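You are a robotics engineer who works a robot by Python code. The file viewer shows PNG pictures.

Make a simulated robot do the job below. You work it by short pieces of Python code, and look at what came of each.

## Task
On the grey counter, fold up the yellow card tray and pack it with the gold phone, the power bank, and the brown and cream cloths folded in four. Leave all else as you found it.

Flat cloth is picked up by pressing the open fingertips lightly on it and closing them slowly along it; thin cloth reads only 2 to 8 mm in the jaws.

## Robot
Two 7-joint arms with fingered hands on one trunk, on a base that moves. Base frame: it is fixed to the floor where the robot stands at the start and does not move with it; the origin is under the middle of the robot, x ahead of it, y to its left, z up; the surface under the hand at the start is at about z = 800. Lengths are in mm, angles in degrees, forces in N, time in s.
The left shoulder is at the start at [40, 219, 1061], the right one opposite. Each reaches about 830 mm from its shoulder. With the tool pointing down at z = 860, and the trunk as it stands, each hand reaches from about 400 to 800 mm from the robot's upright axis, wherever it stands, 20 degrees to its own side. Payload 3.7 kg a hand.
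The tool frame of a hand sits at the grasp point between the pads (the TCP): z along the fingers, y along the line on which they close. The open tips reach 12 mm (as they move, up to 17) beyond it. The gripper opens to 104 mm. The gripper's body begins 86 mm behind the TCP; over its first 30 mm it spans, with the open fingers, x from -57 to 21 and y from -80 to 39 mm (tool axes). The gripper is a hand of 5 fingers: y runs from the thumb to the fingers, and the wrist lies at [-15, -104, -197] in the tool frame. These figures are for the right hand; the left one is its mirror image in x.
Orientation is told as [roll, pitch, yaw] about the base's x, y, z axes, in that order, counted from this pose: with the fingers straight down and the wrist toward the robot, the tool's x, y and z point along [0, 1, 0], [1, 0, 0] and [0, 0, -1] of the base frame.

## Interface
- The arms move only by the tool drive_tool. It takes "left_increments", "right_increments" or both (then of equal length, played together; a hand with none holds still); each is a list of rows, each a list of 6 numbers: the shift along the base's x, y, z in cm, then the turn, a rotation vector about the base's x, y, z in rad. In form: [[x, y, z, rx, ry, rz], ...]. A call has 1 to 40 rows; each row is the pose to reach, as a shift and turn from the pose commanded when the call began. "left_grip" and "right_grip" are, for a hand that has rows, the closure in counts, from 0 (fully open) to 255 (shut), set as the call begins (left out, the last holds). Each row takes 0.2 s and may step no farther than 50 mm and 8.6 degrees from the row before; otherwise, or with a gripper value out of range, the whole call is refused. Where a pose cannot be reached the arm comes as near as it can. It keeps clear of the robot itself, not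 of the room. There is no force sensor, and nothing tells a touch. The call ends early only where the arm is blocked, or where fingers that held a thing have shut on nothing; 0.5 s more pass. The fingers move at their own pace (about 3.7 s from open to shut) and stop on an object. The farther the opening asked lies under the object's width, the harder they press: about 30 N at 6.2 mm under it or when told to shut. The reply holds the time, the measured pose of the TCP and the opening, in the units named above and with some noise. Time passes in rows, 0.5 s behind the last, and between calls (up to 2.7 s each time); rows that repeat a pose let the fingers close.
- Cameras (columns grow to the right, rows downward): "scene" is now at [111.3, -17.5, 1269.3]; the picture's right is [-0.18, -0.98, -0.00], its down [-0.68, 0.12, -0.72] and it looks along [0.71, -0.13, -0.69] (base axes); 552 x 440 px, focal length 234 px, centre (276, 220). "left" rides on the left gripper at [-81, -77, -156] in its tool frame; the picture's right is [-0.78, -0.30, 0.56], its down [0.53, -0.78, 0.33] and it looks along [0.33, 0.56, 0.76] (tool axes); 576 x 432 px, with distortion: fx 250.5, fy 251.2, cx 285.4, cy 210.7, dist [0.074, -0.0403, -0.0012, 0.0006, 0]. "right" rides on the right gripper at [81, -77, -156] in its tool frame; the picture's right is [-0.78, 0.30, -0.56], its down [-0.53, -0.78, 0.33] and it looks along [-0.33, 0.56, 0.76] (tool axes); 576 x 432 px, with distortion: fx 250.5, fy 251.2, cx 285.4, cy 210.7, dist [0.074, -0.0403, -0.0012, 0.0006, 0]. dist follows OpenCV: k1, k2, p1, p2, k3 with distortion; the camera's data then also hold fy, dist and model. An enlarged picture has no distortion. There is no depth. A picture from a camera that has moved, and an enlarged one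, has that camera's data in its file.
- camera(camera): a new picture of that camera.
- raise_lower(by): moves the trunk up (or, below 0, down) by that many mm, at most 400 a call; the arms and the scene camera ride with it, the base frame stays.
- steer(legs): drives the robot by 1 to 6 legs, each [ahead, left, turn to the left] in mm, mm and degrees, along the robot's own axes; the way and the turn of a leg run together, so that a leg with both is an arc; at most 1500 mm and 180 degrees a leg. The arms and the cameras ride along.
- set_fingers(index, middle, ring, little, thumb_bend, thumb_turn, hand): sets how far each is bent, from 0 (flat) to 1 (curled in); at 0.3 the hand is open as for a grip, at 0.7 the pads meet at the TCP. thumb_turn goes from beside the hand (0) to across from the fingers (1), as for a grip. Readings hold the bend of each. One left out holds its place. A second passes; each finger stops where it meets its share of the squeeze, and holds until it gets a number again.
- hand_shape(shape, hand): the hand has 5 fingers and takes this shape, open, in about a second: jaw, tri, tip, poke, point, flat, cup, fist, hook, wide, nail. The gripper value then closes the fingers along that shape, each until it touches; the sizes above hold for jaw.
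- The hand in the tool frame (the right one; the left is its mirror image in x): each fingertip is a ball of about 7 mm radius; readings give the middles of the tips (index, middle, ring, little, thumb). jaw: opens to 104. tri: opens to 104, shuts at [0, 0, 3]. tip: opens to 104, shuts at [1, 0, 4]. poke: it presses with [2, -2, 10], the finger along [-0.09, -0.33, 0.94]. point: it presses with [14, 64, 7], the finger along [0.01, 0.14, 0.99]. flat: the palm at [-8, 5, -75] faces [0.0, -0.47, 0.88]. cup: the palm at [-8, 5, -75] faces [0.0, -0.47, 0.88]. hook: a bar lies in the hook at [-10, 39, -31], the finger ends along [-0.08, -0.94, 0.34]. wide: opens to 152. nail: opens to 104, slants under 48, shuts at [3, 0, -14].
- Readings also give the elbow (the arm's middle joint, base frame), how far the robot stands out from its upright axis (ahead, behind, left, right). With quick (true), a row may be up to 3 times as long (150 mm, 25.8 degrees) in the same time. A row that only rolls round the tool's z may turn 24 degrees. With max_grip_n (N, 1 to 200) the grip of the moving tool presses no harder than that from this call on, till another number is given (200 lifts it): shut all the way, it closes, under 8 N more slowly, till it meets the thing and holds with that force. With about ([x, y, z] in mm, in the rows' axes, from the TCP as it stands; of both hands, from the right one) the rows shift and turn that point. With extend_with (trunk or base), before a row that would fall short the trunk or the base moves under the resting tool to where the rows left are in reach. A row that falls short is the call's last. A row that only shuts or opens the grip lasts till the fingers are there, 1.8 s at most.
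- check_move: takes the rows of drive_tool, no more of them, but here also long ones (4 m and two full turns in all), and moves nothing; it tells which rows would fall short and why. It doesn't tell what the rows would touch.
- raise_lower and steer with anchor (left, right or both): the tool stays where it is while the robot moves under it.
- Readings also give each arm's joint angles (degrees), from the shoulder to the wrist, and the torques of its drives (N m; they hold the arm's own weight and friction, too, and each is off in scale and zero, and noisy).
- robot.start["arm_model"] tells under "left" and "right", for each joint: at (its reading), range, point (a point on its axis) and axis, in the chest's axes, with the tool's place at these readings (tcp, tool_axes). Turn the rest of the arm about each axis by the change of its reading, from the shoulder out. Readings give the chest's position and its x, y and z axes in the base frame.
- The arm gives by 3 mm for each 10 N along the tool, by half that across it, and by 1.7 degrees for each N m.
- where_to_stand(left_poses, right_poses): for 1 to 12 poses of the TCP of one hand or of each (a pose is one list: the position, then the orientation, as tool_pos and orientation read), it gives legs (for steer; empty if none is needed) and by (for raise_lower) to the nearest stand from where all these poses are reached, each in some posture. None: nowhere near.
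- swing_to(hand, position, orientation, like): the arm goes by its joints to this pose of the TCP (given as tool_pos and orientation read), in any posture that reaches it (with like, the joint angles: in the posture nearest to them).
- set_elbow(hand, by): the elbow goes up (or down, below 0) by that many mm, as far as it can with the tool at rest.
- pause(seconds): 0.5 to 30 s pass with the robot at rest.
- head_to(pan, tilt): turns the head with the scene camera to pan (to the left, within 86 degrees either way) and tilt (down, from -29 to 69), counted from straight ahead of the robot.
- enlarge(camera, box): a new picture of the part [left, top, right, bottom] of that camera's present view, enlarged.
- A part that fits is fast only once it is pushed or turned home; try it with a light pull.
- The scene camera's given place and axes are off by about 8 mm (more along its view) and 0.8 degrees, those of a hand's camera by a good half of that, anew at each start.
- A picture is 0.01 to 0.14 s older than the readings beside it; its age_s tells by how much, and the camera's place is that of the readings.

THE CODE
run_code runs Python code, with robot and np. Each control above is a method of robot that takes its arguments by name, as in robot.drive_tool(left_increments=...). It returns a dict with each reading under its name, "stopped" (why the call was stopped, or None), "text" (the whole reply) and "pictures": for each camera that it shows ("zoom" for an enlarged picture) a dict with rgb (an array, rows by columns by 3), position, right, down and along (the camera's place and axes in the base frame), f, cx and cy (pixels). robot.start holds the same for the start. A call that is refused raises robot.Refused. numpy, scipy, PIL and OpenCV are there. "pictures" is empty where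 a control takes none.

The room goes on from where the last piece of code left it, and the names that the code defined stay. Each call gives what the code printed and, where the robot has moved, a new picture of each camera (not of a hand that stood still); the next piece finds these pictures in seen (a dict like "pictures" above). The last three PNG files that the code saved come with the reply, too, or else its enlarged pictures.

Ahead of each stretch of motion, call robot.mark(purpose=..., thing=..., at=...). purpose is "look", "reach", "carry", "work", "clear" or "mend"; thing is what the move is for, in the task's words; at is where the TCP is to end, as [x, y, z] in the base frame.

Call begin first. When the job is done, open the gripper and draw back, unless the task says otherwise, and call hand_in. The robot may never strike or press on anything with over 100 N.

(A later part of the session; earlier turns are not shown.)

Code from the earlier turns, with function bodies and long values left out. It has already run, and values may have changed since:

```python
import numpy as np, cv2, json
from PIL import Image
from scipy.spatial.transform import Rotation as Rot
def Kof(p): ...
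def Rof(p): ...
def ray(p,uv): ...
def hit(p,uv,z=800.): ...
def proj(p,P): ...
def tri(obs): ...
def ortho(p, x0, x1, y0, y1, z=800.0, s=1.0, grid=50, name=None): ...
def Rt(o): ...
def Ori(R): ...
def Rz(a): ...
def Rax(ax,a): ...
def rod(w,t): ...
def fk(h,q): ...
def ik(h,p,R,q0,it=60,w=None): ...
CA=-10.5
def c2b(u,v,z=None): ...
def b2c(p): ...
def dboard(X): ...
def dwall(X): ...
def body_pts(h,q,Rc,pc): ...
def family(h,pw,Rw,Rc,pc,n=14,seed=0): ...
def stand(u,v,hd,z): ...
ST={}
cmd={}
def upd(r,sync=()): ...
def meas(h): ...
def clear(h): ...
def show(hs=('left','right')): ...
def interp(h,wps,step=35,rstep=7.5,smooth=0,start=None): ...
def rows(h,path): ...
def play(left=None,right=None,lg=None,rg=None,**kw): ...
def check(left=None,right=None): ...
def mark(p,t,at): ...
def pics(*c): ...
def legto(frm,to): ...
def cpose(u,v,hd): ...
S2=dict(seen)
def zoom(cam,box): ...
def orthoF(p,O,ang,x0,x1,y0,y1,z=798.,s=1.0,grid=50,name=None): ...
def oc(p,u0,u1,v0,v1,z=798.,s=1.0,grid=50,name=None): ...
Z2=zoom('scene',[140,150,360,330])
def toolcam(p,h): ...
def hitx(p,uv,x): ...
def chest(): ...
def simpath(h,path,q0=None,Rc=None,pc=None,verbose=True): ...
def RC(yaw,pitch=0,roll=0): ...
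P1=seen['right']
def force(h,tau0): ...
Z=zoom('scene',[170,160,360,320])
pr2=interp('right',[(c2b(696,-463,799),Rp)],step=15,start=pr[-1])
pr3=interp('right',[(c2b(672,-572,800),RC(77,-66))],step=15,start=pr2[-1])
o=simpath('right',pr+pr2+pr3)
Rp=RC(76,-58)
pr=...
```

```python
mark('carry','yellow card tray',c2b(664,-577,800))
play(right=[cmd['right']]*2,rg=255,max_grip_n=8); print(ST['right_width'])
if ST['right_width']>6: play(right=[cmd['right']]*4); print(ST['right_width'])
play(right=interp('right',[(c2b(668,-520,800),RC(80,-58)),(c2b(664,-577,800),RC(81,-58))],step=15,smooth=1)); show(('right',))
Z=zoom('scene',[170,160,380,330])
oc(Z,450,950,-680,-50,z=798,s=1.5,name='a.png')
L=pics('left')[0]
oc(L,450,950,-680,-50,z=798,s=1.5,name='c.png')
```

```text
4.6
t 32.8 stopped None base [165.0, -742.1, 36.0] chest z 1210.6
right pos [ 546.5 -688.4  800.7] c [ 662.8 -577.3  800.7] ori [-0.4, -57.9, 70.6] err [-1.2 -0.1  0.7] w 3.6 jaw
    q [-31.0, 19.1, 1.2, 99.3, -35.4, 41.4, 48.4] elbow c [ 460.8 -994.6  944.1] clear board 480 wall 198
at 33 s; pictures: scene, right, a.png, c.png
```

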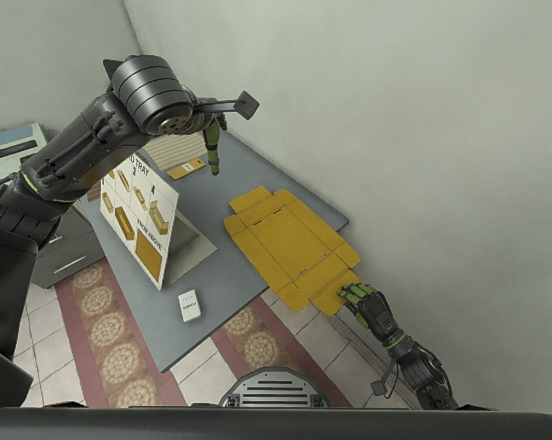

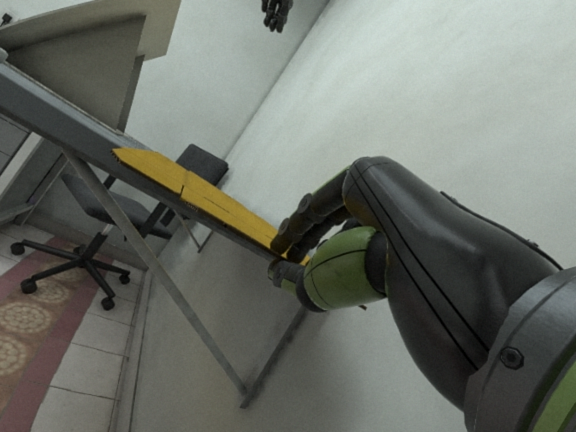

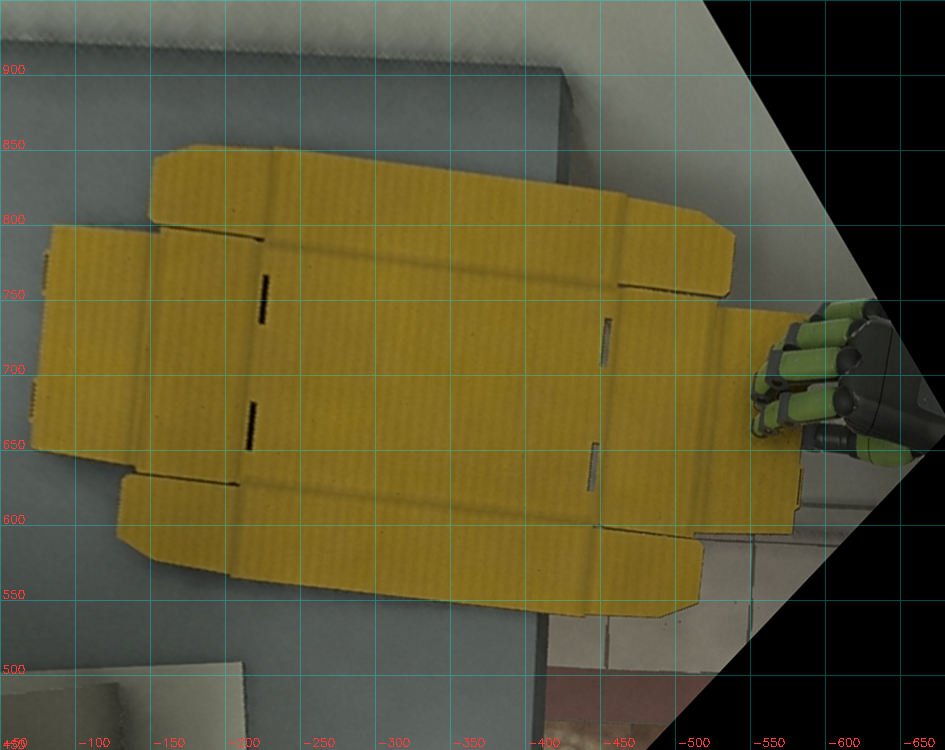

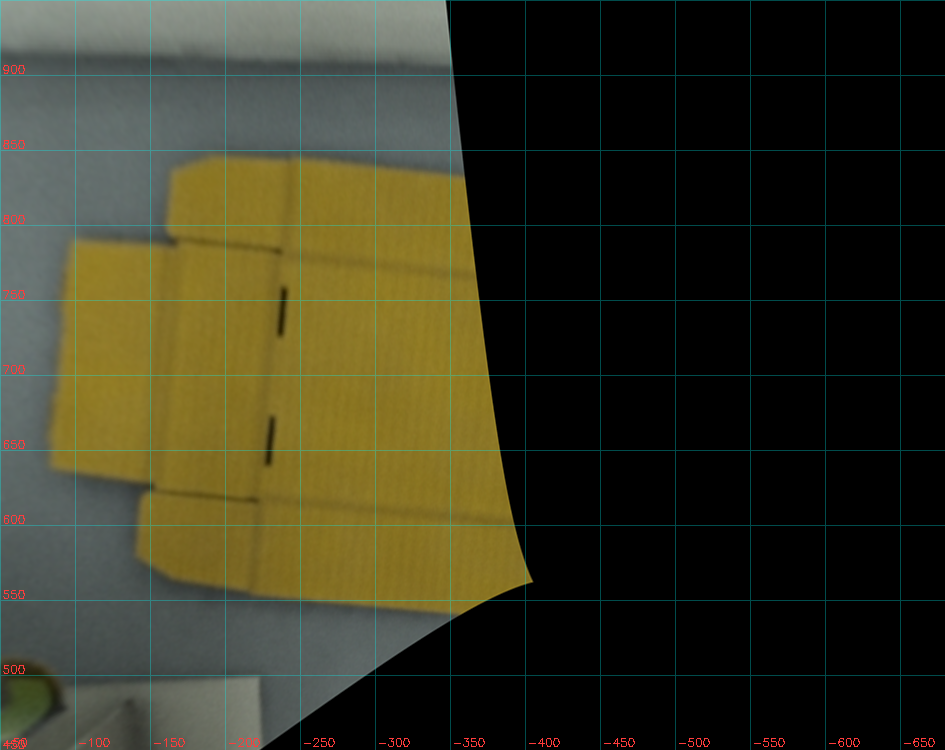

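```python
def jawtips(w):
    k=w/104.
    return np.array([[6,7+52*k,3.5],[-11,7+52*k,4],[-27.5,8+52*k,0],[-42.5,10+47*k,-12-7*k],[0,-8-52*k,2.5]])
MCP=np.array([[4,33,-70],[-12,34,-72],[-28,32,-72],[-43,28,-74],[0,-35,-85.]])
def handS(h,p,R,tips):
    S=[(-15,-104,-197,62),(-15,-71,-153,42),(-17,-38,-115,36),(0,0,-92,22),(-35,0,-92,22),(0,25,-76,16),(-20,25,-78,16),(-42,22,-78,16),(88,-88,-171,30),(45,-78,-158,18),(0,-38,-75,18)]
    S=[np.array(s,float) for s in S]
    for i in range(5):
        for t,r in((0,7.5),(.25,9),(.5,10),(.75,10)):
            S.append(np.r_[tips[i]*(1-t)+MCP[i]*t,r])
    S=np.array(S)
    if h=='left': S[:,0]*=-1
    return S[:,:3]@R.T+p,S[:,3]
def fullS(h,p,R,tips,o):
    X,r=handS(h,p,R,tips); return np.r_[X,o[1][:14]],np.r_[r,o[2][:14]]
def gap(A,B):
    d=np.linalg.norm(A[0][:,None]-B[0][None],axis=2)-A[1][:,None]-B[1][None]
    i,j=np.unravel_index(d.argmin(),d.shape); return round(d.min()),int(i),int(j)
TR=dict(c=(686,-352),ang=83.7,z=800.)
def TRm(): return Rz(TR['ang']+CA)
def T(a,b,h=0):   # a along the tray toward F, b toward the room wall, h over the card's top
    o=c2b(TR['c'][0],TR['c'][1],TR['z']); return o+TRm()@np.array([a,-b,h])
def Ti(P):
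    o=c2b(TR['c'][0],TR['c'][1],TR['z']); return ((np.array(P)-o)@TRm())*[1,-1,1]
def at_tip(P,R,tip): return np.array(P)-R@np.array(tip,float)
def Bpath(psi=-2,a=-104,thumb=(0,-28,2.5)):
    W=[]
    for th,pit,rad in[(0,-45,54),(15,-42,52),(30,-36,50),(50,-26,48),(70,-16,47),(90,-6,47),(105,2,47),(120,10,47)]:
        t=np.radians(th); off=10
        P=T(a,-82-(rad*np.cos(t)+off*np.sin(t)),rad*np.sin(t)-off*np.cos(t)); R=RC(psi,pit)
        W.append((at_tip(P,R,thumb),R))
    return W
BP=Bpath()
appr=interp('left',[(c2b(540,-400,1120),RC(30,-20)),(c2b(520,-445,900),RC(5,-40)),BP[0]],smooth=2)
oL=simpath('left',appr+BP)
for k in range(len(appr)-1,len(oL),2): print(oL[k][0],b2c(oL[k][1][7]))
SL=[fullS('left',p,R,jawtips(40),o) for (p,R),o in zip(BP,oL[len(appr):])]
for a_,psi,roll in[(45,90,0),(45,100,10),(45,110,10),(45,100,18),(60,100,10),(30,105,15)]:
    R=RC(psi,0,-roll*1.0) ; R=Rax(c2b(np.cos(np.radians(psi)),np.sin(np.radians(psi))),roll)@RC(psi)
    p=T(a_,15,10)
    pr=interp('right',[(c2b(664,-640,830),RC(81,-58)),(c2b(680,-560,900),RC(85,-30)),(p+[0,0,50],R),(p,R)])
    o=simpath('right',pr); SR=fullS('right',p,R,jawtips(104),o[-1])
    print(a_,psi,roll,[gap(s,SR) for s in SL[::2]+SL[-1:]],'wrist',b2c(SR[0][0]))
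```

```text
left end q [  80.6   11.  -108.1   94.3   57.7  -51.3   48.6] elbow c [ 344.4 -268.3 1153.7] min board 66 wall 228 err 56.6
[ 22.   41.  -78.6 107.2 -79.3 -23.1 114.9] [  88.9 -317.   978.9]
[ 24.8  41.9 -79.3 111.3 -61.1 -23.2  98.9] [  93.  -307.5  986.3]
[ 50.6  38.1 -96.4 118.  -12.1 -38.9  72.3] [ 169.4 -251.8 1043.2]
[  72.1   24.1 -104.5  110.5   28.3  -48.8   61.6] [ 273.9 -240.4 1115.1]
[  80.6   11.  -108.1   94.3   57.7  -51.3   48.6] [ 344.4 -268.3 1153.7]
right end q [ 66.2  22.3 -90.1  71.7  63.5 -38.3  13.1] elbow c [ 742.8 -694.  1090.5] min board 207 wall 71 err 0.0
45 90 0 [(93, 6, 8), (59, 7, 8), (8, 7, 8), (-21, 2, 8), (-27, 2, 8)] wrist [ 720.8 -412.9 1007. ]
right end q [ 71.4  19.4 -98.4  57.7 109.1 -36.2 -26.3] elbow c [ 740.8 -673.7 1111.3] min board 241 wall 57 err 0.0
45 100 10 [(132, 19, 27), (103, 6, 8), (47, 6, 8), (12, 4, 8), (-5, 2, 8)] wrist [ 772.1 -402.8 1001.4]
right end q [  73.    15.5 -101.9   49.   124.8  -42.5  -46.8] elbow c [ 730.8 -654.2 1116.9] min board 256 wall 53 err 0.0
45 110 10 [(142, 19, 27), (116, 22, 8), (60, 6, 8), (23, 4, 8), (7, 2, 8)] wrist [ 787.4 -389.9 1001.4]
right end q [ 70.4  16.5 -97.7  47.6 124.7 -42.9 -38. ] elbow c [ 731.  -661.3 1105.6] min board 257 wall 52 err 0.0
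45 100 18 [(132, 19, 27), (126, 19, 27), (71, 7, 8), (34, 4, 8), (20, 2, 8)] wrist [ 797.9 -398.3  992.7]
right end q [ 71.1  16.  -97.4  52.  111.2 -37.8 -29.4] elbow c [ 730.2 -658.2 1108.6] min board 234 wall 57 err 0.1
60 100 10 [(136, 22, 8), (106, 22, 8), (49, 7, 8), (17, 4, 8), (4, 2, 8)] wrist [ 773.8 -387.9 1001.4]
right end q [  72.2   19.  -101.1   52.7  125.4  -41.8  -41.3] elbow c [ 740.5 -671.1 1114.3] min board 265 wall 52 err 0.0
30 105 15 [(132, 19, 27), (122, 18, 8), (66, 6, 8), (30, 4, 8), (12, 2, 8)] wrist [ 794.4 -407.3  996.4]
at 33 s; pictures: none, as the robot has not moved
```

```python
def wallpt(sg,a,th,rad,off=9.5):
    t=np.radians(th); return T(a,sg*(81.5+rad*np.cos(t)+off*np.sin(t)),-1.5+rad*np.sin(t)-off*np.cos(t))
TH=(0,-28,2.5)
def Bway(lst,psi=2,a=-104):
    return [(at_tip(wallpt(-1,a,th,rad,off),RC(psi,pit),TH),RC(psi,pit)) for th,pit,rad,off in lst]
BP=Bway([(0,-36,76,19),(0,-36,56,18),(8,-36,51,12),(22,-35,48,10),(38,-33,47,10),(54,-30,46,10),(70,-27,46,10),(86,-24,46,10),(100,-22,46,10),(115,-20,46,10)])
appr=interp('left',[(c2b(545,-380,1125),RC(32,-18)),(c2b(520,-440,930),RC(10,-28)),(BP[0][0]+[0,0,45],BP[0][1]),BP[0]],smooth=2)
oL=simpath('left',appr+BP)
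for k in range(0,len(oL),2): print(oL[k][0],b2c(oL[k][1][7]))
SL=[fullS('left',p,R,jawtips(40),o) for (p,R),o in zip(BP,oL[len(appr):])]
def RCr(psi,pit=0,roll=0): return Rax(c2b(np.cos(np.radians(psi)),np.sin(np.radians(psi))),roll)@RC(psi,pit)
for a_,psi,roll in[(45,90,0),(45,95,5),(35,98,8),(45,100,10)]:
    R=RCr(psi,0,roll); p=T(a_,15,10)
    pr=interp('right',[(c2b(664,-640,830),RC(81,-58)),(c2b(680,-560,900),RC(85,-30)),(p+[0,0,50],R),(p,R)])
    o=simpath('right',pr); SR=fullS('right',p,R,jawtips(104),o[-1])
    print(a_,psi,roll,[gap(s,SR) for s in SL[::3]+SL[-1:]],'wrist',b2c(SR[0][0]),(jawtips(104)@R.T)[:,2])
check(left=appr+BP)
```

```text
left end q [ 55.   27.4 -92.7 112.    4.7 -48.4  64.2] elbow c [ 232.  -260.9 1043.7] min board 93 wall 281 err 34.3
[  74.8   33.   -54.6  120.7   39.4 -101.1   61.4] [ 230.7 -217.5 1150.5]
[  74.2   30.6  -55.5  129.9   39.7 -104.9   65.3] [ 243.  -221.6 1145.4]
[  72.5   27.8  -58.5  137.6   37.7 -107.    68.7] [ 256.5 -228.3 1134.4]
[ 63.4  32.6 -66.5 142.   24.9 -96.9  68. ] [ 221.7 -232.2 1094.5]
[ 52.2  39.8 -76.8 142.    6.7 -80.5  66.3] [ 166.2 -243.2 1057.9]
[ 42.6  45.1 -84.4 140.3 -10.1 -61.6  66.9] [ 120.5 -258.6 1037.3]
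[ 33.6  46.6 -85.2 128.6 -28.3 -42.4  74.5] [  93.9 -277.9 1018.5]
[ 25.6  44.2 -81.4 117.  -44.  -30.5  84.2] [  85.  -301.4  995. ]
[ 22.4  42.5 -79.5 112.4 -49.8 -27.7  87.9] [  83.6 -313.2  984. ]
[ 27.3  39.8 -81.8 112.5 -42.6 -30.3  83.4] [ 108.  -305.1  984.6]
[ 35.6  39.4 -86.3 116.9 -28.7 -36.4  76. ] [ 130.7 -284.1 1002.1]
[ 45.9  35.5 -90.4 118.  -11.5 -43.6  69.1] [ 173.  -265.4 1023.4]
[ 52.8  30.2 -92.2 114.8   0.5 -47.6  65.4] [ 214.  -259.8 1038.8]
right end q [ 66.2  22.3 -90.1  71.7  63.5 -38.3  13.1] elbow c [ 742.8 -694.  1090.5] min board 207 wall 71 err 0.0
45 90 0 [(104, 6, 8), (65, 6, 8), (19, 7, 8), (-6, 4, 8), (-6, 4, 8)] wrist [ 720.8 -412.9 1007. ] [-3.5 -4.   0.  19.  -2.5]
right end q [ 70.   21.6 -96.   65.8  86.5 -33.8  -5.1] elbow c [ 745.5 -685.6 1106.6] min board 224 wall 64 err 0.1
45 95 5 [(125, 6, 8), (85, 6, 8), (39, 6, 8), (8, 7, 8), (8, 7, 8)] wrist [ 746.9 -409.7 1004.9] [-3.  -4.9 -2.4 15.2 -2.5]
right end q [ 71.2  22.5 -98.3  64.5  98.9 -33.7 -16. ] elbow c [ 749.1 -688.7 1112. ] min board 240 wall 60 err 0.0
35 98 8 [(137, 6, 8), (97, 6, 8), (49, 6, 8), (16, 6, 8), (16, 6, 8)] wrist [ 761.1 -416.  1003. ] [-2.6 -5.5 -3.8 12.9 -2.5]
right end q [ 71.4  19.4 -98.4  57.7 109.1 -36.2 -26.3] elbow c [ 740.8 -673.7 1111.3] min board 241 wall 57 err 0.0
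45 100 10 [(145, 19, 27), (107, 6, 8), (61, 6, 8), (25, 7, 8), (25, 7, 8)] wrist [ 772.1 -402.8 1001.4] [-2.4 -5.8 -4.8 11.3 -2.5]
left left hand would fall short: row 7, 8, 9, 10, 11, 12, 13 (row 7: joint 4 at its end (1 is at the shoulder); short by 12.0 mm and 1.0 degrees; another posture of the arm reaches the last pose; with extend_with the robot looks for a place from which the rows are in reach)
left fingertips at the last pose, as now bent (base frame): [[590.0, -568.0, 873.0], [594.0, -552.0, 873.0], [596.0, -535.0, 877.0], [589.0, -518.0, 894.0], [482.0, -546.0, 834.0]]
at 33 s; pictures: scene
```

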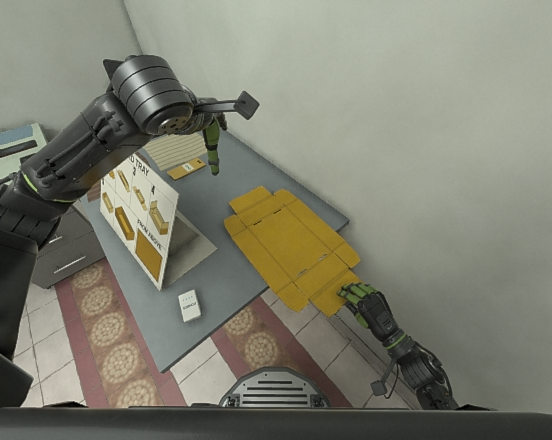

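```python
def both(pl,pr,tl,tr_,ev=2):
    n=max(len(pl),len(pr)); pl=list(pl)+[pl[-1]]*(n-len(pl)); pr=list(pr)+[pr[-1]]*(n-len(pr))
    oL=simpath('left',pl); oR=simpath('right',pr)
    g=[gap(fullS('left',*pl[k],tl,oL[k]),fullS('right',*pr[k],tr_,oR[k])) for k in range(n)]
    k=int(np.argmin([x[0] for x in g])); print('min hand gap',g[k],'at row',k,'of',n)
    return g[k][0]
RH=RCr(100,-1.2,10); pH=T(42,12,11.5)
p0=cmd['right'][0]
pr=interp('right',[(p0,None,3),(p0+c2b(-5,-35,0),None,3),(c2b(668,-615,870),RC(83,-48)),(c2b(685,-480,915),RC(90,-18)),(pH+[0,0,45],RH),(pH+[0,0,8],RH,2)],smooth=1)
pl=interp('left',[(c2b(578,-390,1100),RC(27,-15)),(c2b(548,-442,945),RC(8,-22)),(BP[0][0]+[0,0,45],BP[0][1])],smooth=2)
g=both(pl,pr,jawtips(50),jawtips(104)); check(pl,pr)
```

```text
left end q [ 22.9  44.7 -75.9 121.  -35.1 -30.4  74. ] elbow c [  76.9 -306.6  992.8] min board 124 wall 328 err 0.0
right end q [  73.    21.3 -100.3   61.7  109.3  -33.9  -24.1] elbow c [ 747.9 -680.9 1119.8] min board 247 wall 55 err 0.0
min hand gap (100, 11, 11) at row 11 of 22
left every row is in reach
left fingertips at the last pose, as now bent (base frame): [[497.0, -542.0, 875.0], [500.0, -525.0, 875.0], [501.0, -508.0, 878.0], [490.0, -491.0, 892.0], [403.0, -522.0, 807.0]]
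right every row is in reach
right fingertips at the last pose, as now bent (base frame): [[626.0, -428.0, 818.0], [642.0, -427.0, 814.0], [660.0, -429.0, 814.0], [677.0, -429.0, 824.0], [632.0, -445.0, 817.0]]
at 33 s; pictures: scene
```

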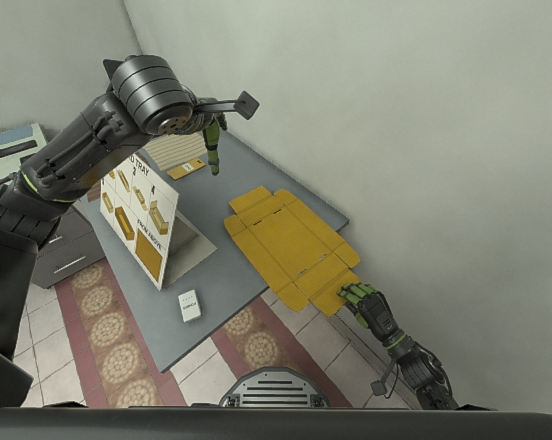

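```python
mark('reach','yellow card tray',pH)
play(pl,pr,lg=157,rg=0); show(); print(ST['left_fingertips']); tauR=ST['right_joint torques']
Z=zoom('scene',[170,160,380,330]); L,Rr=pics('left','right')
oc(L,450,950,-680,-50,z=800,s=1.5,name='a.png')
oc(Rr,450,950,-680,-50,z=800,s=1.5,name='b.png')
```

```text
t 38.7 stopped None base [165.0, -742.1, 36.0] chest z 1210.4
left pos [ 449.4 -528.2  843.4] c [ 538.1 -437.5  843.4] ori [-0.1, -35.9, -8.2] err [-1.1  0.1  0.4] w 39.8 jaw
    q [22.6, 45.1, -76.1, 121.9, -35.6, -31.2, 74.2] elbow c [  76.1 -306.4  992.9] clear board 149 wall 393
right pos [ 633.1 -433.9  819.8] c [ 701.6 -311.3  819.8] ori [10.1, -1.1, 89.4] err [-0.9  0.5  0.3] w 96.2 jaw
    q [63.0, 21.8, -79.9, 63.2, 90.0, -44.1, -20.0] elbow c [ 739.  -694.9 1077. ] clear board 250 wall 83
[[-5.7, 27.4, 3.9], [11.4, 27.1, 4.6], [27.7, 28.4, 0.3], [43.1, 30.2, -11.8], [-0.3, -28.1, 2.1]]
at 39 s; pictures: scene, right, left, a.png, b.png
```

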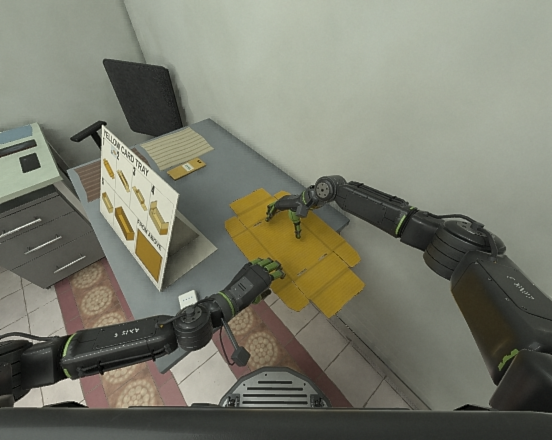

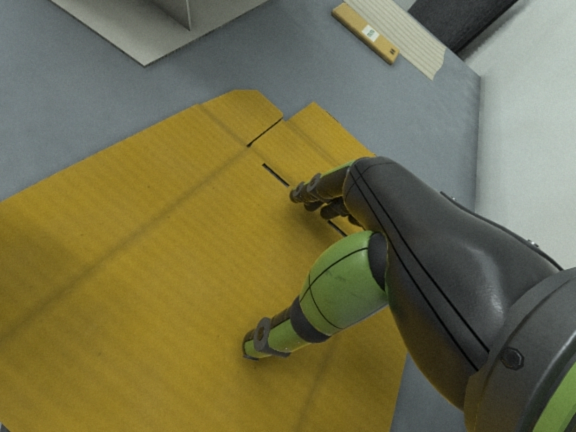

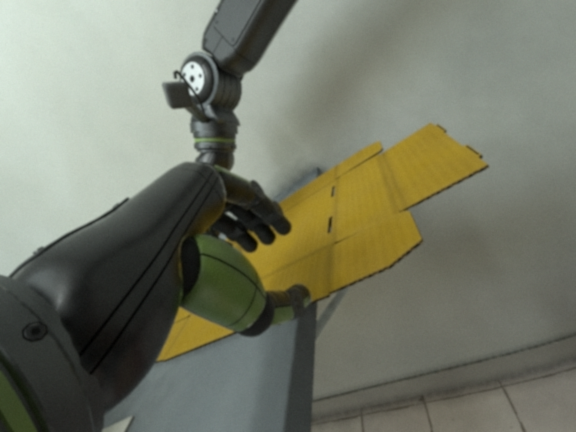

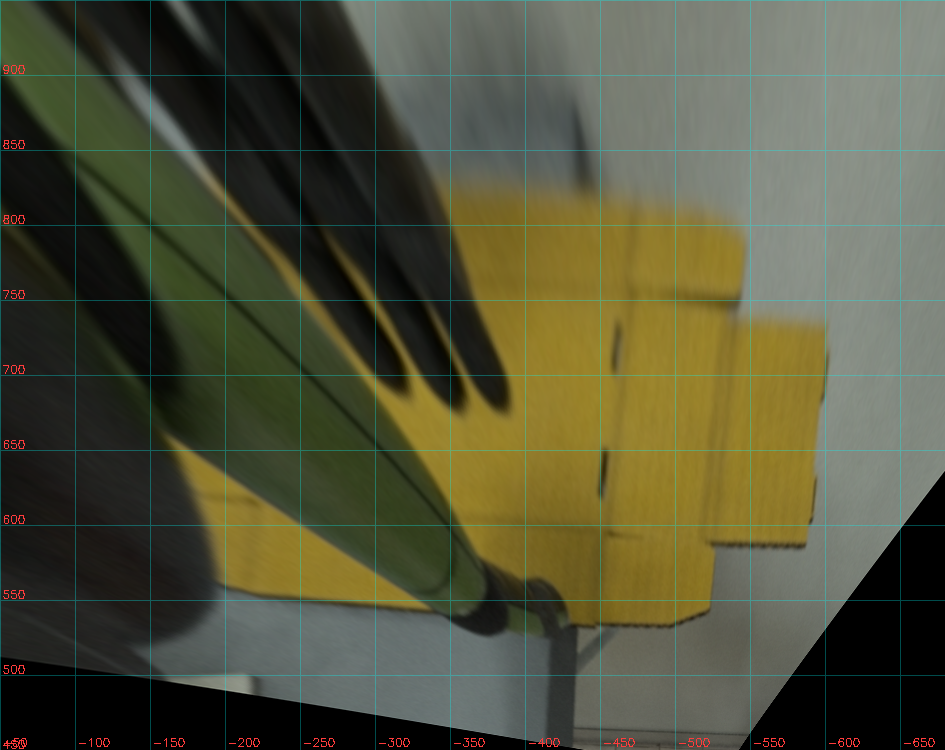

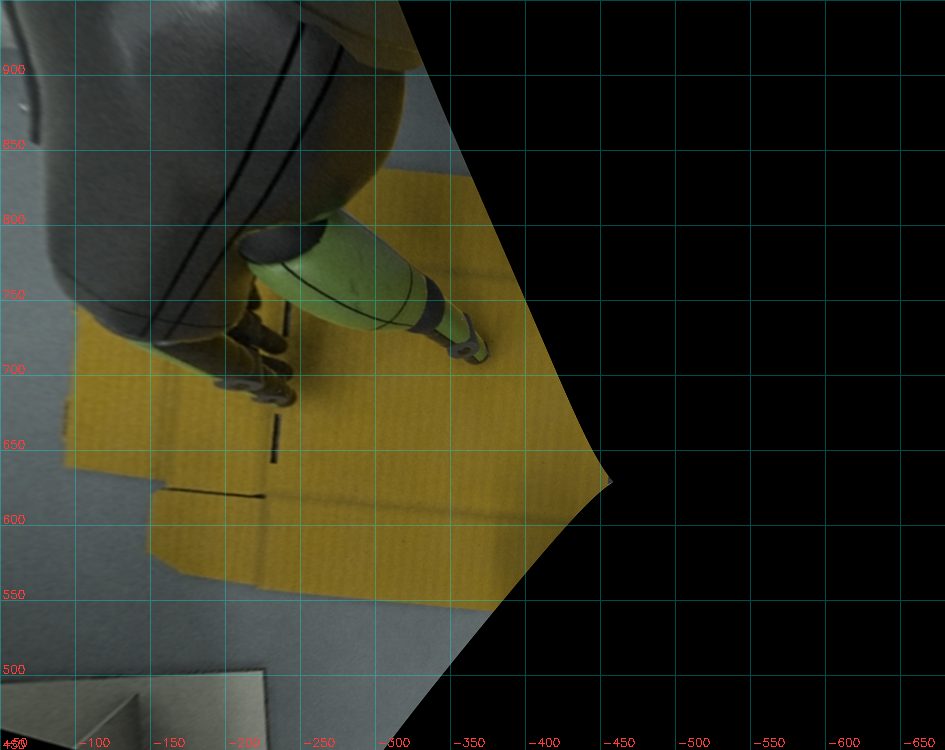

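```python
mark('work','yellow card tray',BP[4][0])
BP=Bway([(0,-36,78,19),(0,-36,57,18),(8,-36,51,12),(22,-35,48,10),(38,-33,47,10),(54,-30,46,10),(70,-27,46,10),(86,-24,46,10),(100,-22,46,10),(115,-20,46,10)],a=-99)
pl=interp('left',[(BP[0][0],BP[0][1],4),(BP[1][0],BP[1][1],2)]+[(p,R,2) for p,R in BP[2:5]])
pr=interp('right',[(pH+[0,0,-4.5],RH,4)])
play(pl,pr); show(); print(force('right',tauR),ST['left_fingertips'])
Z=zoom('scene',[200,170,380,330])
```

```text
t 42.2 stopped None base [165.0, -742.1, 36.0] chest z 1211.1
left pos [ 481.9 -534.6  835.3] c [ 571.3 -437.8  835.3] ori [0.2, -33.1, -8.5] err [-2.4 -1.5 -1.6] w 41.9 jaw
    q [29.9, 39.5, -80.0, 117.1, -26.6, -34.1, 69.8] elbow c [ 118.2 -297.4  990.1] clear board 135 wall 357
right pos [ 634.3 -432.8  815. ] c [ 702.6 -310.   815. ] ori [9.8, -1.7, 89.6] err [0.3 1.6 8. ] w 94.2 jaw
    q [62.1, 21.1, -79.3, 61.6, 90.4, -43.5, -22.1] elbow c [ 735.7 -693.6 1072.9] clear board 253 wall 82
[ 1.3 -3.4 13.2] [[-5.7, 27.4, 3.9], [11.4, 27.1, 4.6], [27.7, 28.4, 0.3], [43.1, 30.2, -11.8], [0.1, -31.3, 2.9]]
at 42 s; pictures: scene, right, left, 061_zoom.png
```

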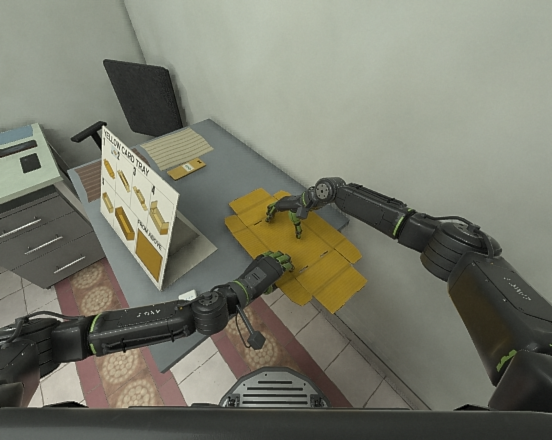

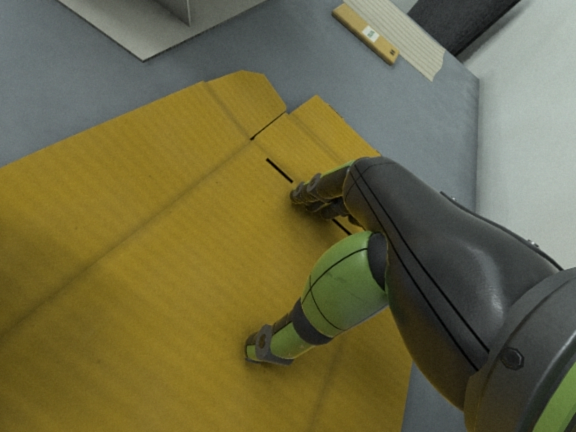

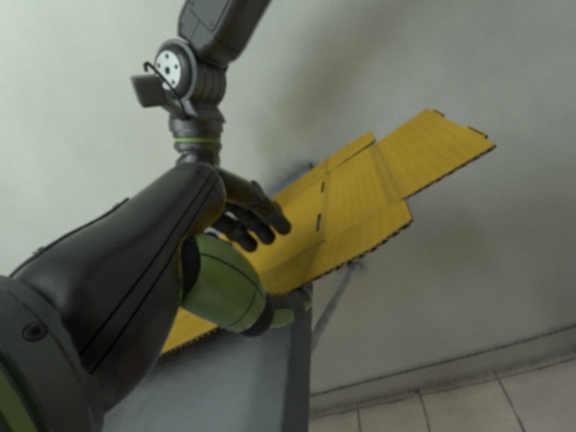

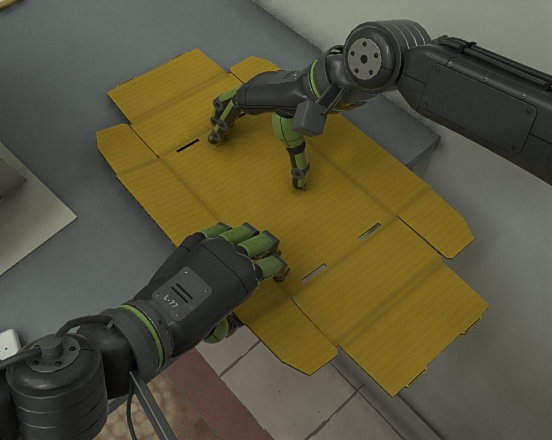

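```python
from scipy.optimize import least_squares
LA,LB,HW,HO,SP,HI=117.,81.5,61.,64.,8.,61.
def blank(x):
    # x: dict u v z ang roll pitch B W eNB eNW eFB eFW N N1 N2 F F1 F2 -> named points (base frame) and polylines
    g=lambda k:np.radians(x.get(k,0.))
    P={}; Ls=[]
    for e,se in(('N',-1),('F',1)):
        for s,sb in(('B',-1),('W',1)):
            P['c'+e+s]=np.array([se*LA,sb*LB,0])
            P['s'+e+s]=np.array([se*109.5,sb*41,0]); Ls.append([np.array([se*109.5,sb*24.5,0]),np.array([se*109.5,sb*57.5,0])])
            w=np.array([0,sb*np.cos(g(s)),np.sin(g(s))]); n=np.array([0,-sb*np.sin(g(s)),np.cos(g(s))])
            c=P['c'+e+s]; P['w'+e+s]=c+HW*w
            d=np.array([se,0,0])*np.cos(g('e'+e+s))+n*np.sin(g('e'+e+s))
            ear=[c+58*w,c+57*w+52*d,c+42*w+73*d,c+6*w+73*d,c+1.5*w+68*d,c+1.5*w]; Ls.append(ear)
            for i in range(5): P['e%s%s%d'%(e,s,i)]=ear[i]
            t0=g(e);t1=t0+g(e+'1');t2=t1+g(e+'2'); dd=lambda t:np.array([se*np.cos(t),0,np.sin(t)])
            o=np.array([se*LA,0,0]); y=np.array([0,sb,0])
            P['o'+e+s]=o+HO*dd(t0)+79.5*y; P['p'+e+s]=o+HO*dd(t0)+SP*dd(t1)+72.5*y; P['i'+e+s]=P['p'+e+s]+HI*dd(t2)
            Ls.append([o+79.5*y,P['o'+e+s],P['p'+e+s],P['i'+e+s]])
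        for k in 'copi': Ls.append([P[k+e+'B'],P[k+e+'W']])
    for s in 'BW': Ls.append([P['cN'+s],P['cF'+s],P['wF'+s],P['wN'+s],P['cN'+s]])
    R=Rz(x['ang']+CA)@Rot.from_euler('xy',[x.get('roll',0),x.get('pitch',0)],degrees=True).as_matrix()
    o=c2b(x['u'],x['v'],x['z']); f=lambda p:(np.array(p)*[1,-1,1])@R.T+o
    return {k:f(v) for k,v in P.items()},[f(l) for l in Ls]
def overlay(p,x,name=None,sc=1.6,pts=None):
    im=cv2.resize(p['rgb'],None,fx=sc,fy=sc,interpolation=cv2.INTER_CUBIC); ov=im.copy()
    if x is not None:
      for l in blank(x)[1]:
        for i in range(len(l)-1):
            uv=proj(p,np.linspace(l[i],l[i+1],8))
            if (np.abs(uv)>5000).any(): continue
            cv2.polylines(ov,[np.round(((uv+.5)*sc-.5)*8).astype(np.int32)],False,(0,255,255),1,cv2.LINE_AA,3)
    if pts is not None:
        for uv in proj(p,pts):
            if np.abs(uv).max()<5000: cv2.circle(ov,tuple(int(k) for k in np.round((uv+.5)*sc-.5)),3,(255,0,0),-1)
    im=cv2.addWeighted(ov,.65,im,.35,0)
    if name: Image.fromarray(im).save(name)
    return im
def fit(x,free,obs):
    def res(v):
        y=dict(x); y.update(zip(free,v)); P=blank(y)[0]; r=[]
        for p,d in obs:
            for k,uv in d.items():
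                w=P[k]-p['position']; e=np.cross(w,ray(p,uv)[0]); r+=list(e)
        return np.array(r)
    s=least_squares(res,[x.get(k,0.) for k in free]); y=dict(x); y.update({k:round(float(v),1) for k,v in zip(free,s.x)})
    print({k:y[k] for k in free},'res',np.linalg.norm(s.fun.reshape(-1,3),axis=1)); return y
def tipsW(h):
    p,R=meas(h); return np.array(ST[h+'_fingertips'])@R.T+p
# calibrate the scene camera against the right hand camera on the blank as first found
X0=fit(dict(u=725,v=-238,z=800,ang=81.7),['u','v','ang'],[(P1,dict(sNB=(177,423),sFB=(264.5,124.5),cFB=(229,98),iFB=(266,28)))])
X0b=fit(X0,['u','v','z','ang'],[(S2['right'],dict(sNB=(74,299),sNW=(140,290),sFB=(73,175),sFW=(128,181.5),iNB=(43,422),iNW=(172,374),iFB=(53,117),iFW=(139,136)))])
def o2b(col,row,s=1.4,u1=950,v1=100): return c2b(u1-row/s,v1-col/s,798)
sp=dict(sNB=(601,388),sNW=(619,272),sFB=(290,340),sFW=(308,224),iNB=(786,460),iNW=(816,258),iFB=(93,354),iFW=(123,151))
uvs=proj(Z2,[o2b(*v) for v in sp.values()]); Pt=np.array([blank(X0)[0][k] for k in sp])
def corr(p,c):
    q=dict(p); Rm=Rof(p); R2=Rot.from_rotvec(np.radians(c[3:])).as_matrix()@Rm
    q['position']=np.array(p['position'])+np.array(c[:3])@Rm; q['right'],q['down'],q['along']=R2; return q
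s=least_squares(lambda c:np.r_[((proj(corr(Z2,c),Pt)-uvs)*700/Z2['f']).ravel(),c[:3]/8,c[3:]/.8],np.zeros(6)); CS=s.x; print(CS,s.fun)
def sz(box): return corr(zoom('scene',box),CS)
Z=corr(Z,CS); L=seen['left']; Rr=seen['right']
X=dict(u=686,v=-350,z=800,ang=83.7,B=30)
overlay(Z,X,'a.png',pts=np.r_[tipsW('left'),tipsW('right')]); overlay(L,X,'b.png',pts=tipsW('left')); overlay(Rr,X,'c.png',pts=tipsW('right'))
```

```text
{'u': 724.4, 'v': -239.2, 'ang': 81.6} res [1.7 3.  1.1 0.4]
{'u': 725.5, 'v': -238.0, 'z': 798.2, 'ang': 81.8} res [1.1 2.5 3.2 2.5 1.2 2.1 3.1 1.4]
[ 6.6  5.4 -8.9  0.3  0.1  0.2] [-0.3 -1.5 -1.7 -1.1  1.5  1.   0.4  1.1  0.7  0.7  0.5  1.  -0.4 -0.7 -0.8 -0.5  0.8  0.7 -1.1  0.4  0.2  0.2]
at 42 s; pictures: a.png, b.png, c.png
```

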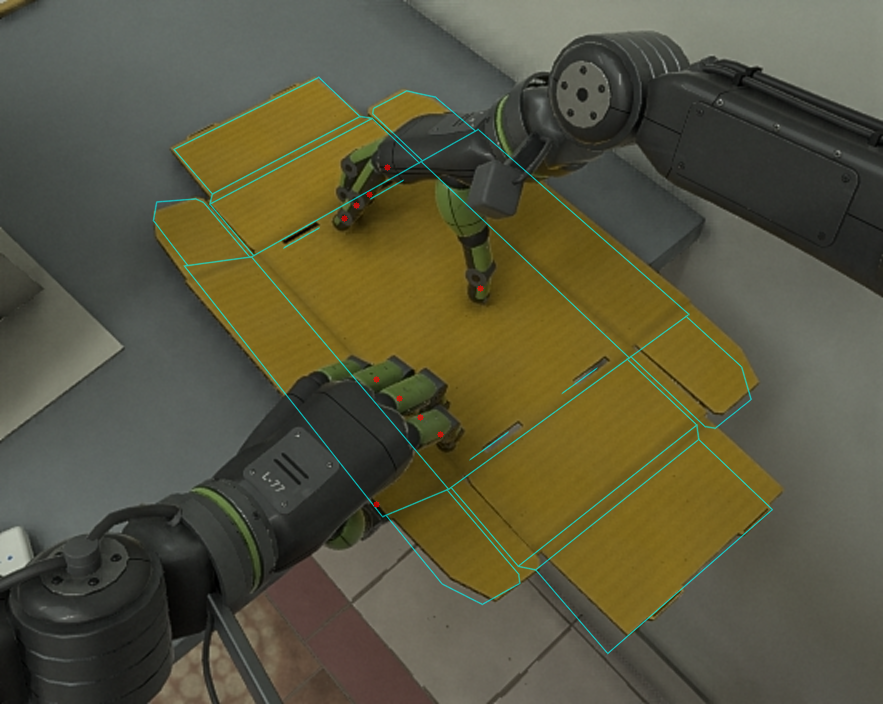

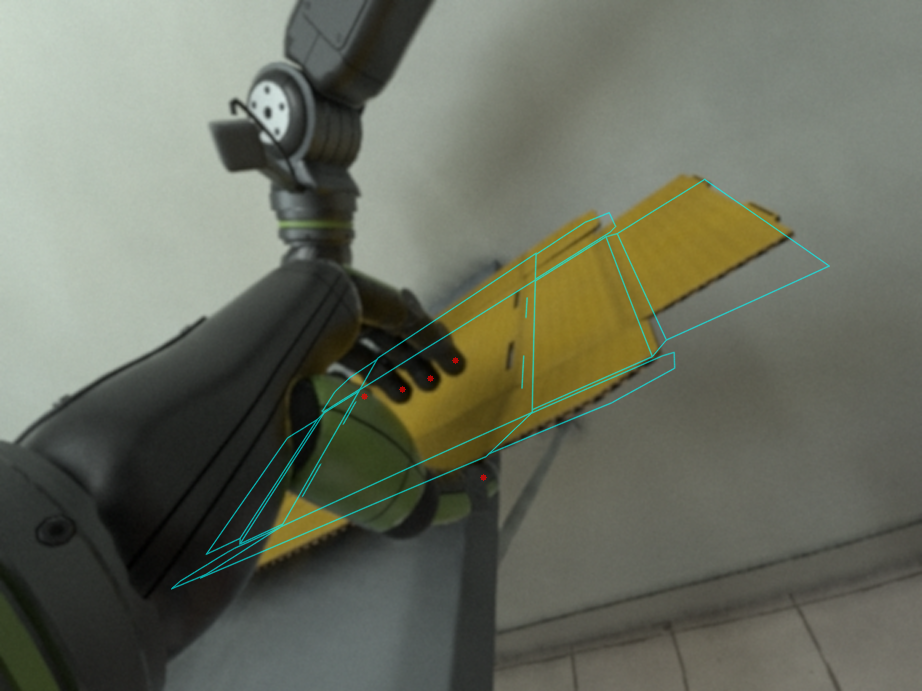

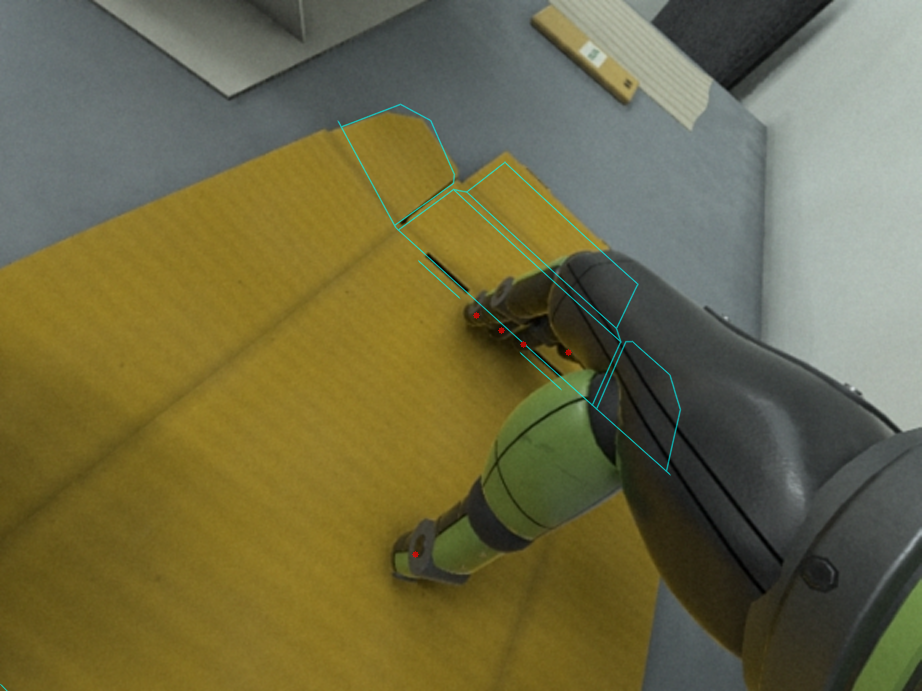

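```python
def D(sc=1.6,**k): return {n:((u+.5)/sc-.5,(v+.5)/sc-.5) for n,(u,v) in k.items()}
X1=fit(X,['u','v','z','ang','roll','pitch','B','N','F'],[
 (Z,D(sFB=(301,233),sNB=(503,437),sNW=(594,368),cNB=(468,480),cNW=(636,346),iNB=(626,635),iNW=(783,493),iFB=(171,148),iFW=(319,77),eNB2=(538,577),eFB2=(155,212))),
 (L,D(sNB=(511,355),sNW=(517,299),iNB=(793,234),iNW=(683,176))),
 (Rr,D(sFB=(448,272),cFB=(403,222),iFB=(506,152),wFB=(326,130)))])
print(ST['right_fingertips'],ST['right_bend'],ST['right_joint torques'],ST['left_joint torques'])
overlay(Z,X1,'a.png'); overlay(L,X1,'b.png');
for k in('cNB','cNW','cFB','cFW'): print(k,b2c(blank(X1)[0][k]))
```

```text
{'u': 693.6, 'v': -350.2, 'z': 802.9, 'ang': 86.5, 'roll': 3.0, 'pitch': 1.5, 'B': 24.9, 'N': -3.0, 'F': 3.1} res [ 3.2  4.8  3.   4.2  2.9  6.1  3.7  1.4  6.1 16.7  4.9  5.5  3.5  3.3  4.7  6.4  4.9  1.5  5.9]
[[6.2, 57.3, 2.9], [-11.6, 59.2, 2.6], [-27.1, 58.9, 0.9], [-42.7, 55.8, -19.4], [-2.3, -59.9, 0.5]] [0.31, 0.3, 0.3, 0.31, 0.38, 0.99] [10.28, 0.23, 1.87, 2.07, -0.04, -0.24, 0.21] [8.5, -0.78, 7.02, 7.07, -1.49, 0.77, -0.04]
cNB [ 605.2 -461.9  810.2]
cNW [ 767.7 -472.   801.7]
cFB [ 619.5 -228.4  804.1]
cFW [ 782.  -238.5  795.6]
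at 42 s; pictures: a.png, b.png
```

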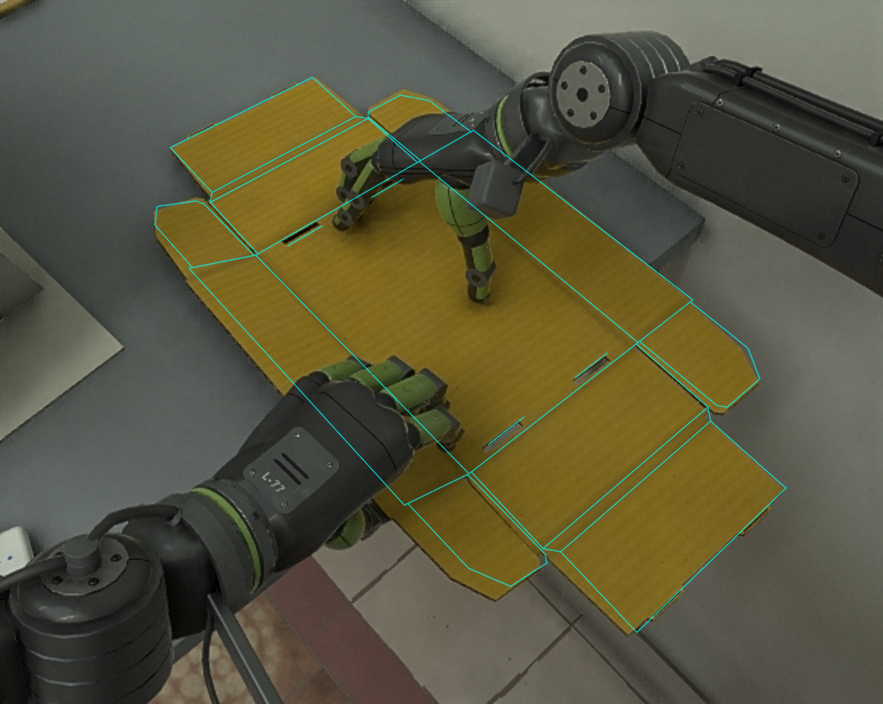

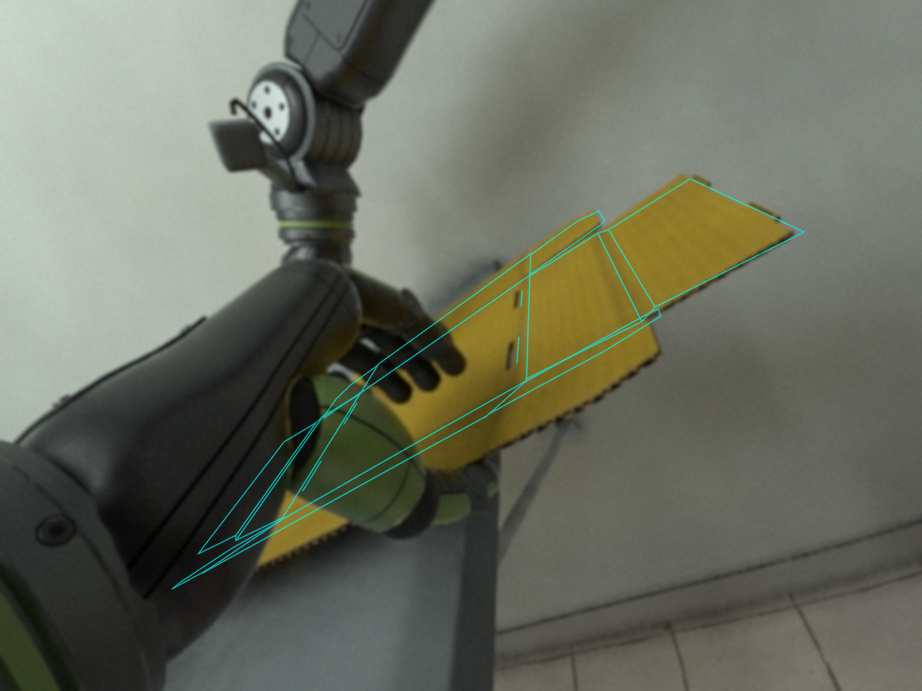

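```python
a=zoom('left',[220,170,440,335])
X1=fit(X1,['u','v','z','ang','roll','pitch','B','N','F'],[
 (Z,D(sFB=(301,233),sNB=(503,437),sNW=(594,368),cNB=(468,480),cNW=(636,346),iNB=(626,635),iNW=(783,493),iFB=(171,148),iFW=(319,77),eNB2=(497,601),eNB1=(451,578),eFB2=(155,212))),
 (L,D(sNB=(511,355),sNW=(517,299),iNB=(793,234),iNW=(683,176),eNB2=(660,352),eNB1=(622,380))),
 (Rr,D(sFB=(448,272),cFB=(403,222),iFB=(506,152),wFB=(326,130)))])
overlay(a,X1,'a.png',pts=tipsW('left'))
for k in('cNB','cNW','cFB','cFW','wNB'): print(k,b2c(blank(X1)[0][k]))
print(b2c(tipsW('left')),b2c(tipsW('right')))
```

```text
{'u': 691.9, 'v': -349.6, 'z': 805.2, 'ang': 85.5, 'roll': 2.5, 'pitch': 1.0, 'B': 13.9, 'N': -1.1, 'F': 0.7} res [2.1 3.9 4.4 5.  1.4 1.6 1.7 1.6 4.1 2.3 2.2 2.3 3.1 2.6 3.3 4.4 4.1 3.6 3.5 1.9 2.1 0.9]
cNB [ 601.6 -459.8  810.8]
cNW [ 763.9 -472.7  803.7]
cFB [ 619.9 -226.5  806.7]
cFW [ 782.2 -239.4  799.6]
wNB [ 543.2 -454.9  828. ]
[[ 596.5 -442.6  847. ]
 [ 596.  -425.5  846.3]
 [ 594.2 -409.3  850.6]
 [ 588.5 -394.1  861.8]
 [ 546.6 -438.6  815.8]] [[ 686.  -254.7  814.9]
 [ 703.  -249.6  812.2]
 [ 718.3 -247.2  811.3]
 [ 737.5 -247.4  828.5]
 [ 715.2 -368.5  812.3]]
at 44 s; pictures: a.png
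```

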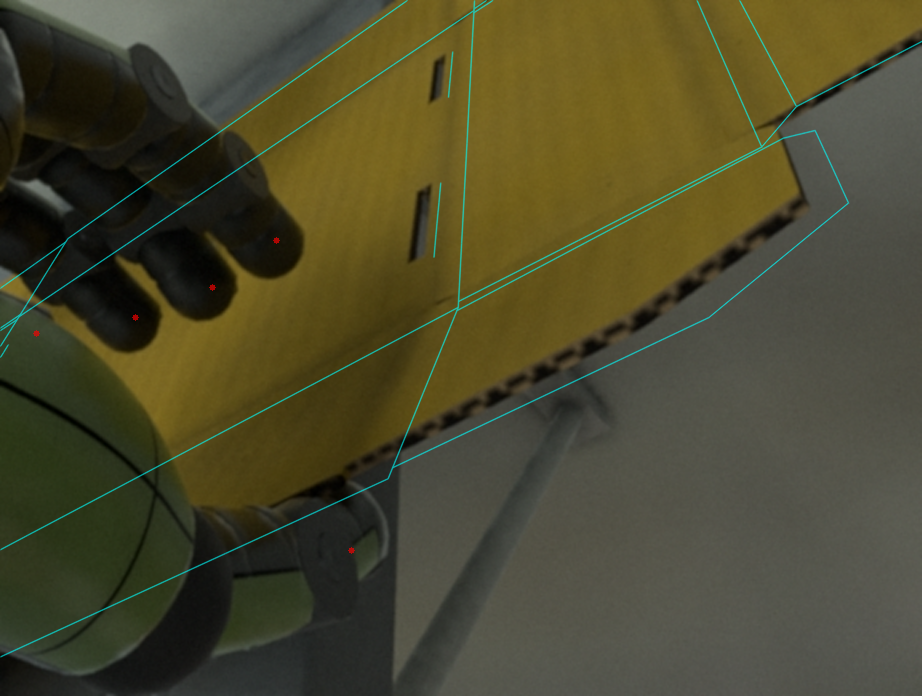

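```python
TR.update(c=(692.5,-349.6),ang=85.5)
BP=Bway([(28,-33,55,10),(38,-33,52,9.5),(50,-32,50,9.5),(62,-30,49,9.5)],a=-95)
mark('work','yellow card tray',BP[-1][0])
pr=interp('right',[(pH+[0,0,-10],RH,3)])
pl=interp('left',[(BP[0][0],BP[0][1],3)]+[(p,R,2) for p,R in BP[1:]])
play(pl,pr,rg=0,max_grip_n=200); show(); print(force('right',tauR),ST['left_fingertips'][4],ST['right_bend'],ST['left_joint torques'])
Z=sz([200,170,380,330]); L,Rr=pics('left','right')
X=dict(u=692.5,v=-349.6,z=800,ang=85.5,B=62)
overlay(Z,X,'a.png'); overlay(L,X,'b.png',pts=tipsW('left')); overlay(Rr,X,'c.png')
```

```text
t 46.8 stopped None base [165.0, -742.1, 36.0] chest z 1209.6
left pos [ 504.8 -537.4  851.7] c [ 594.3 -436.4  851.7] ori [0.0, -30.1, -8.2] err [-1.5 -1.5 -1.8] w 40.2 jaw
    q [39.4, 36.6, -84.4, 117.2, -15.6, -39.7, 67.0] elbow c [ 154.2 -278.5 1005. ] clear board 120 wall 330
right pos [ 635.7 -431.2  811.4] c [ 703.6 -308.1  811.4] ori [9.7, -1.9, 88.9] err [1.7 3.2 9.9] w 92.9 jaw
    q [62.9, 21.1, -81.4, 61.3, 91.6, -41.8, -21.6] elbow c [ 736.8 -692.3 1075. ] clear board 253 wall 83
[ 2.3  0.  15. ] [0.9, -27.9, 3.8] [0.31, 0.3, 0.3, 0.31, 0.38, 0.98] [10.85, -0.52, 8.05, 6.44, -1.8, 0.48, -0.19]
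at 47 s; pictures: scene, right, left, a.png, b.png, c.png
```

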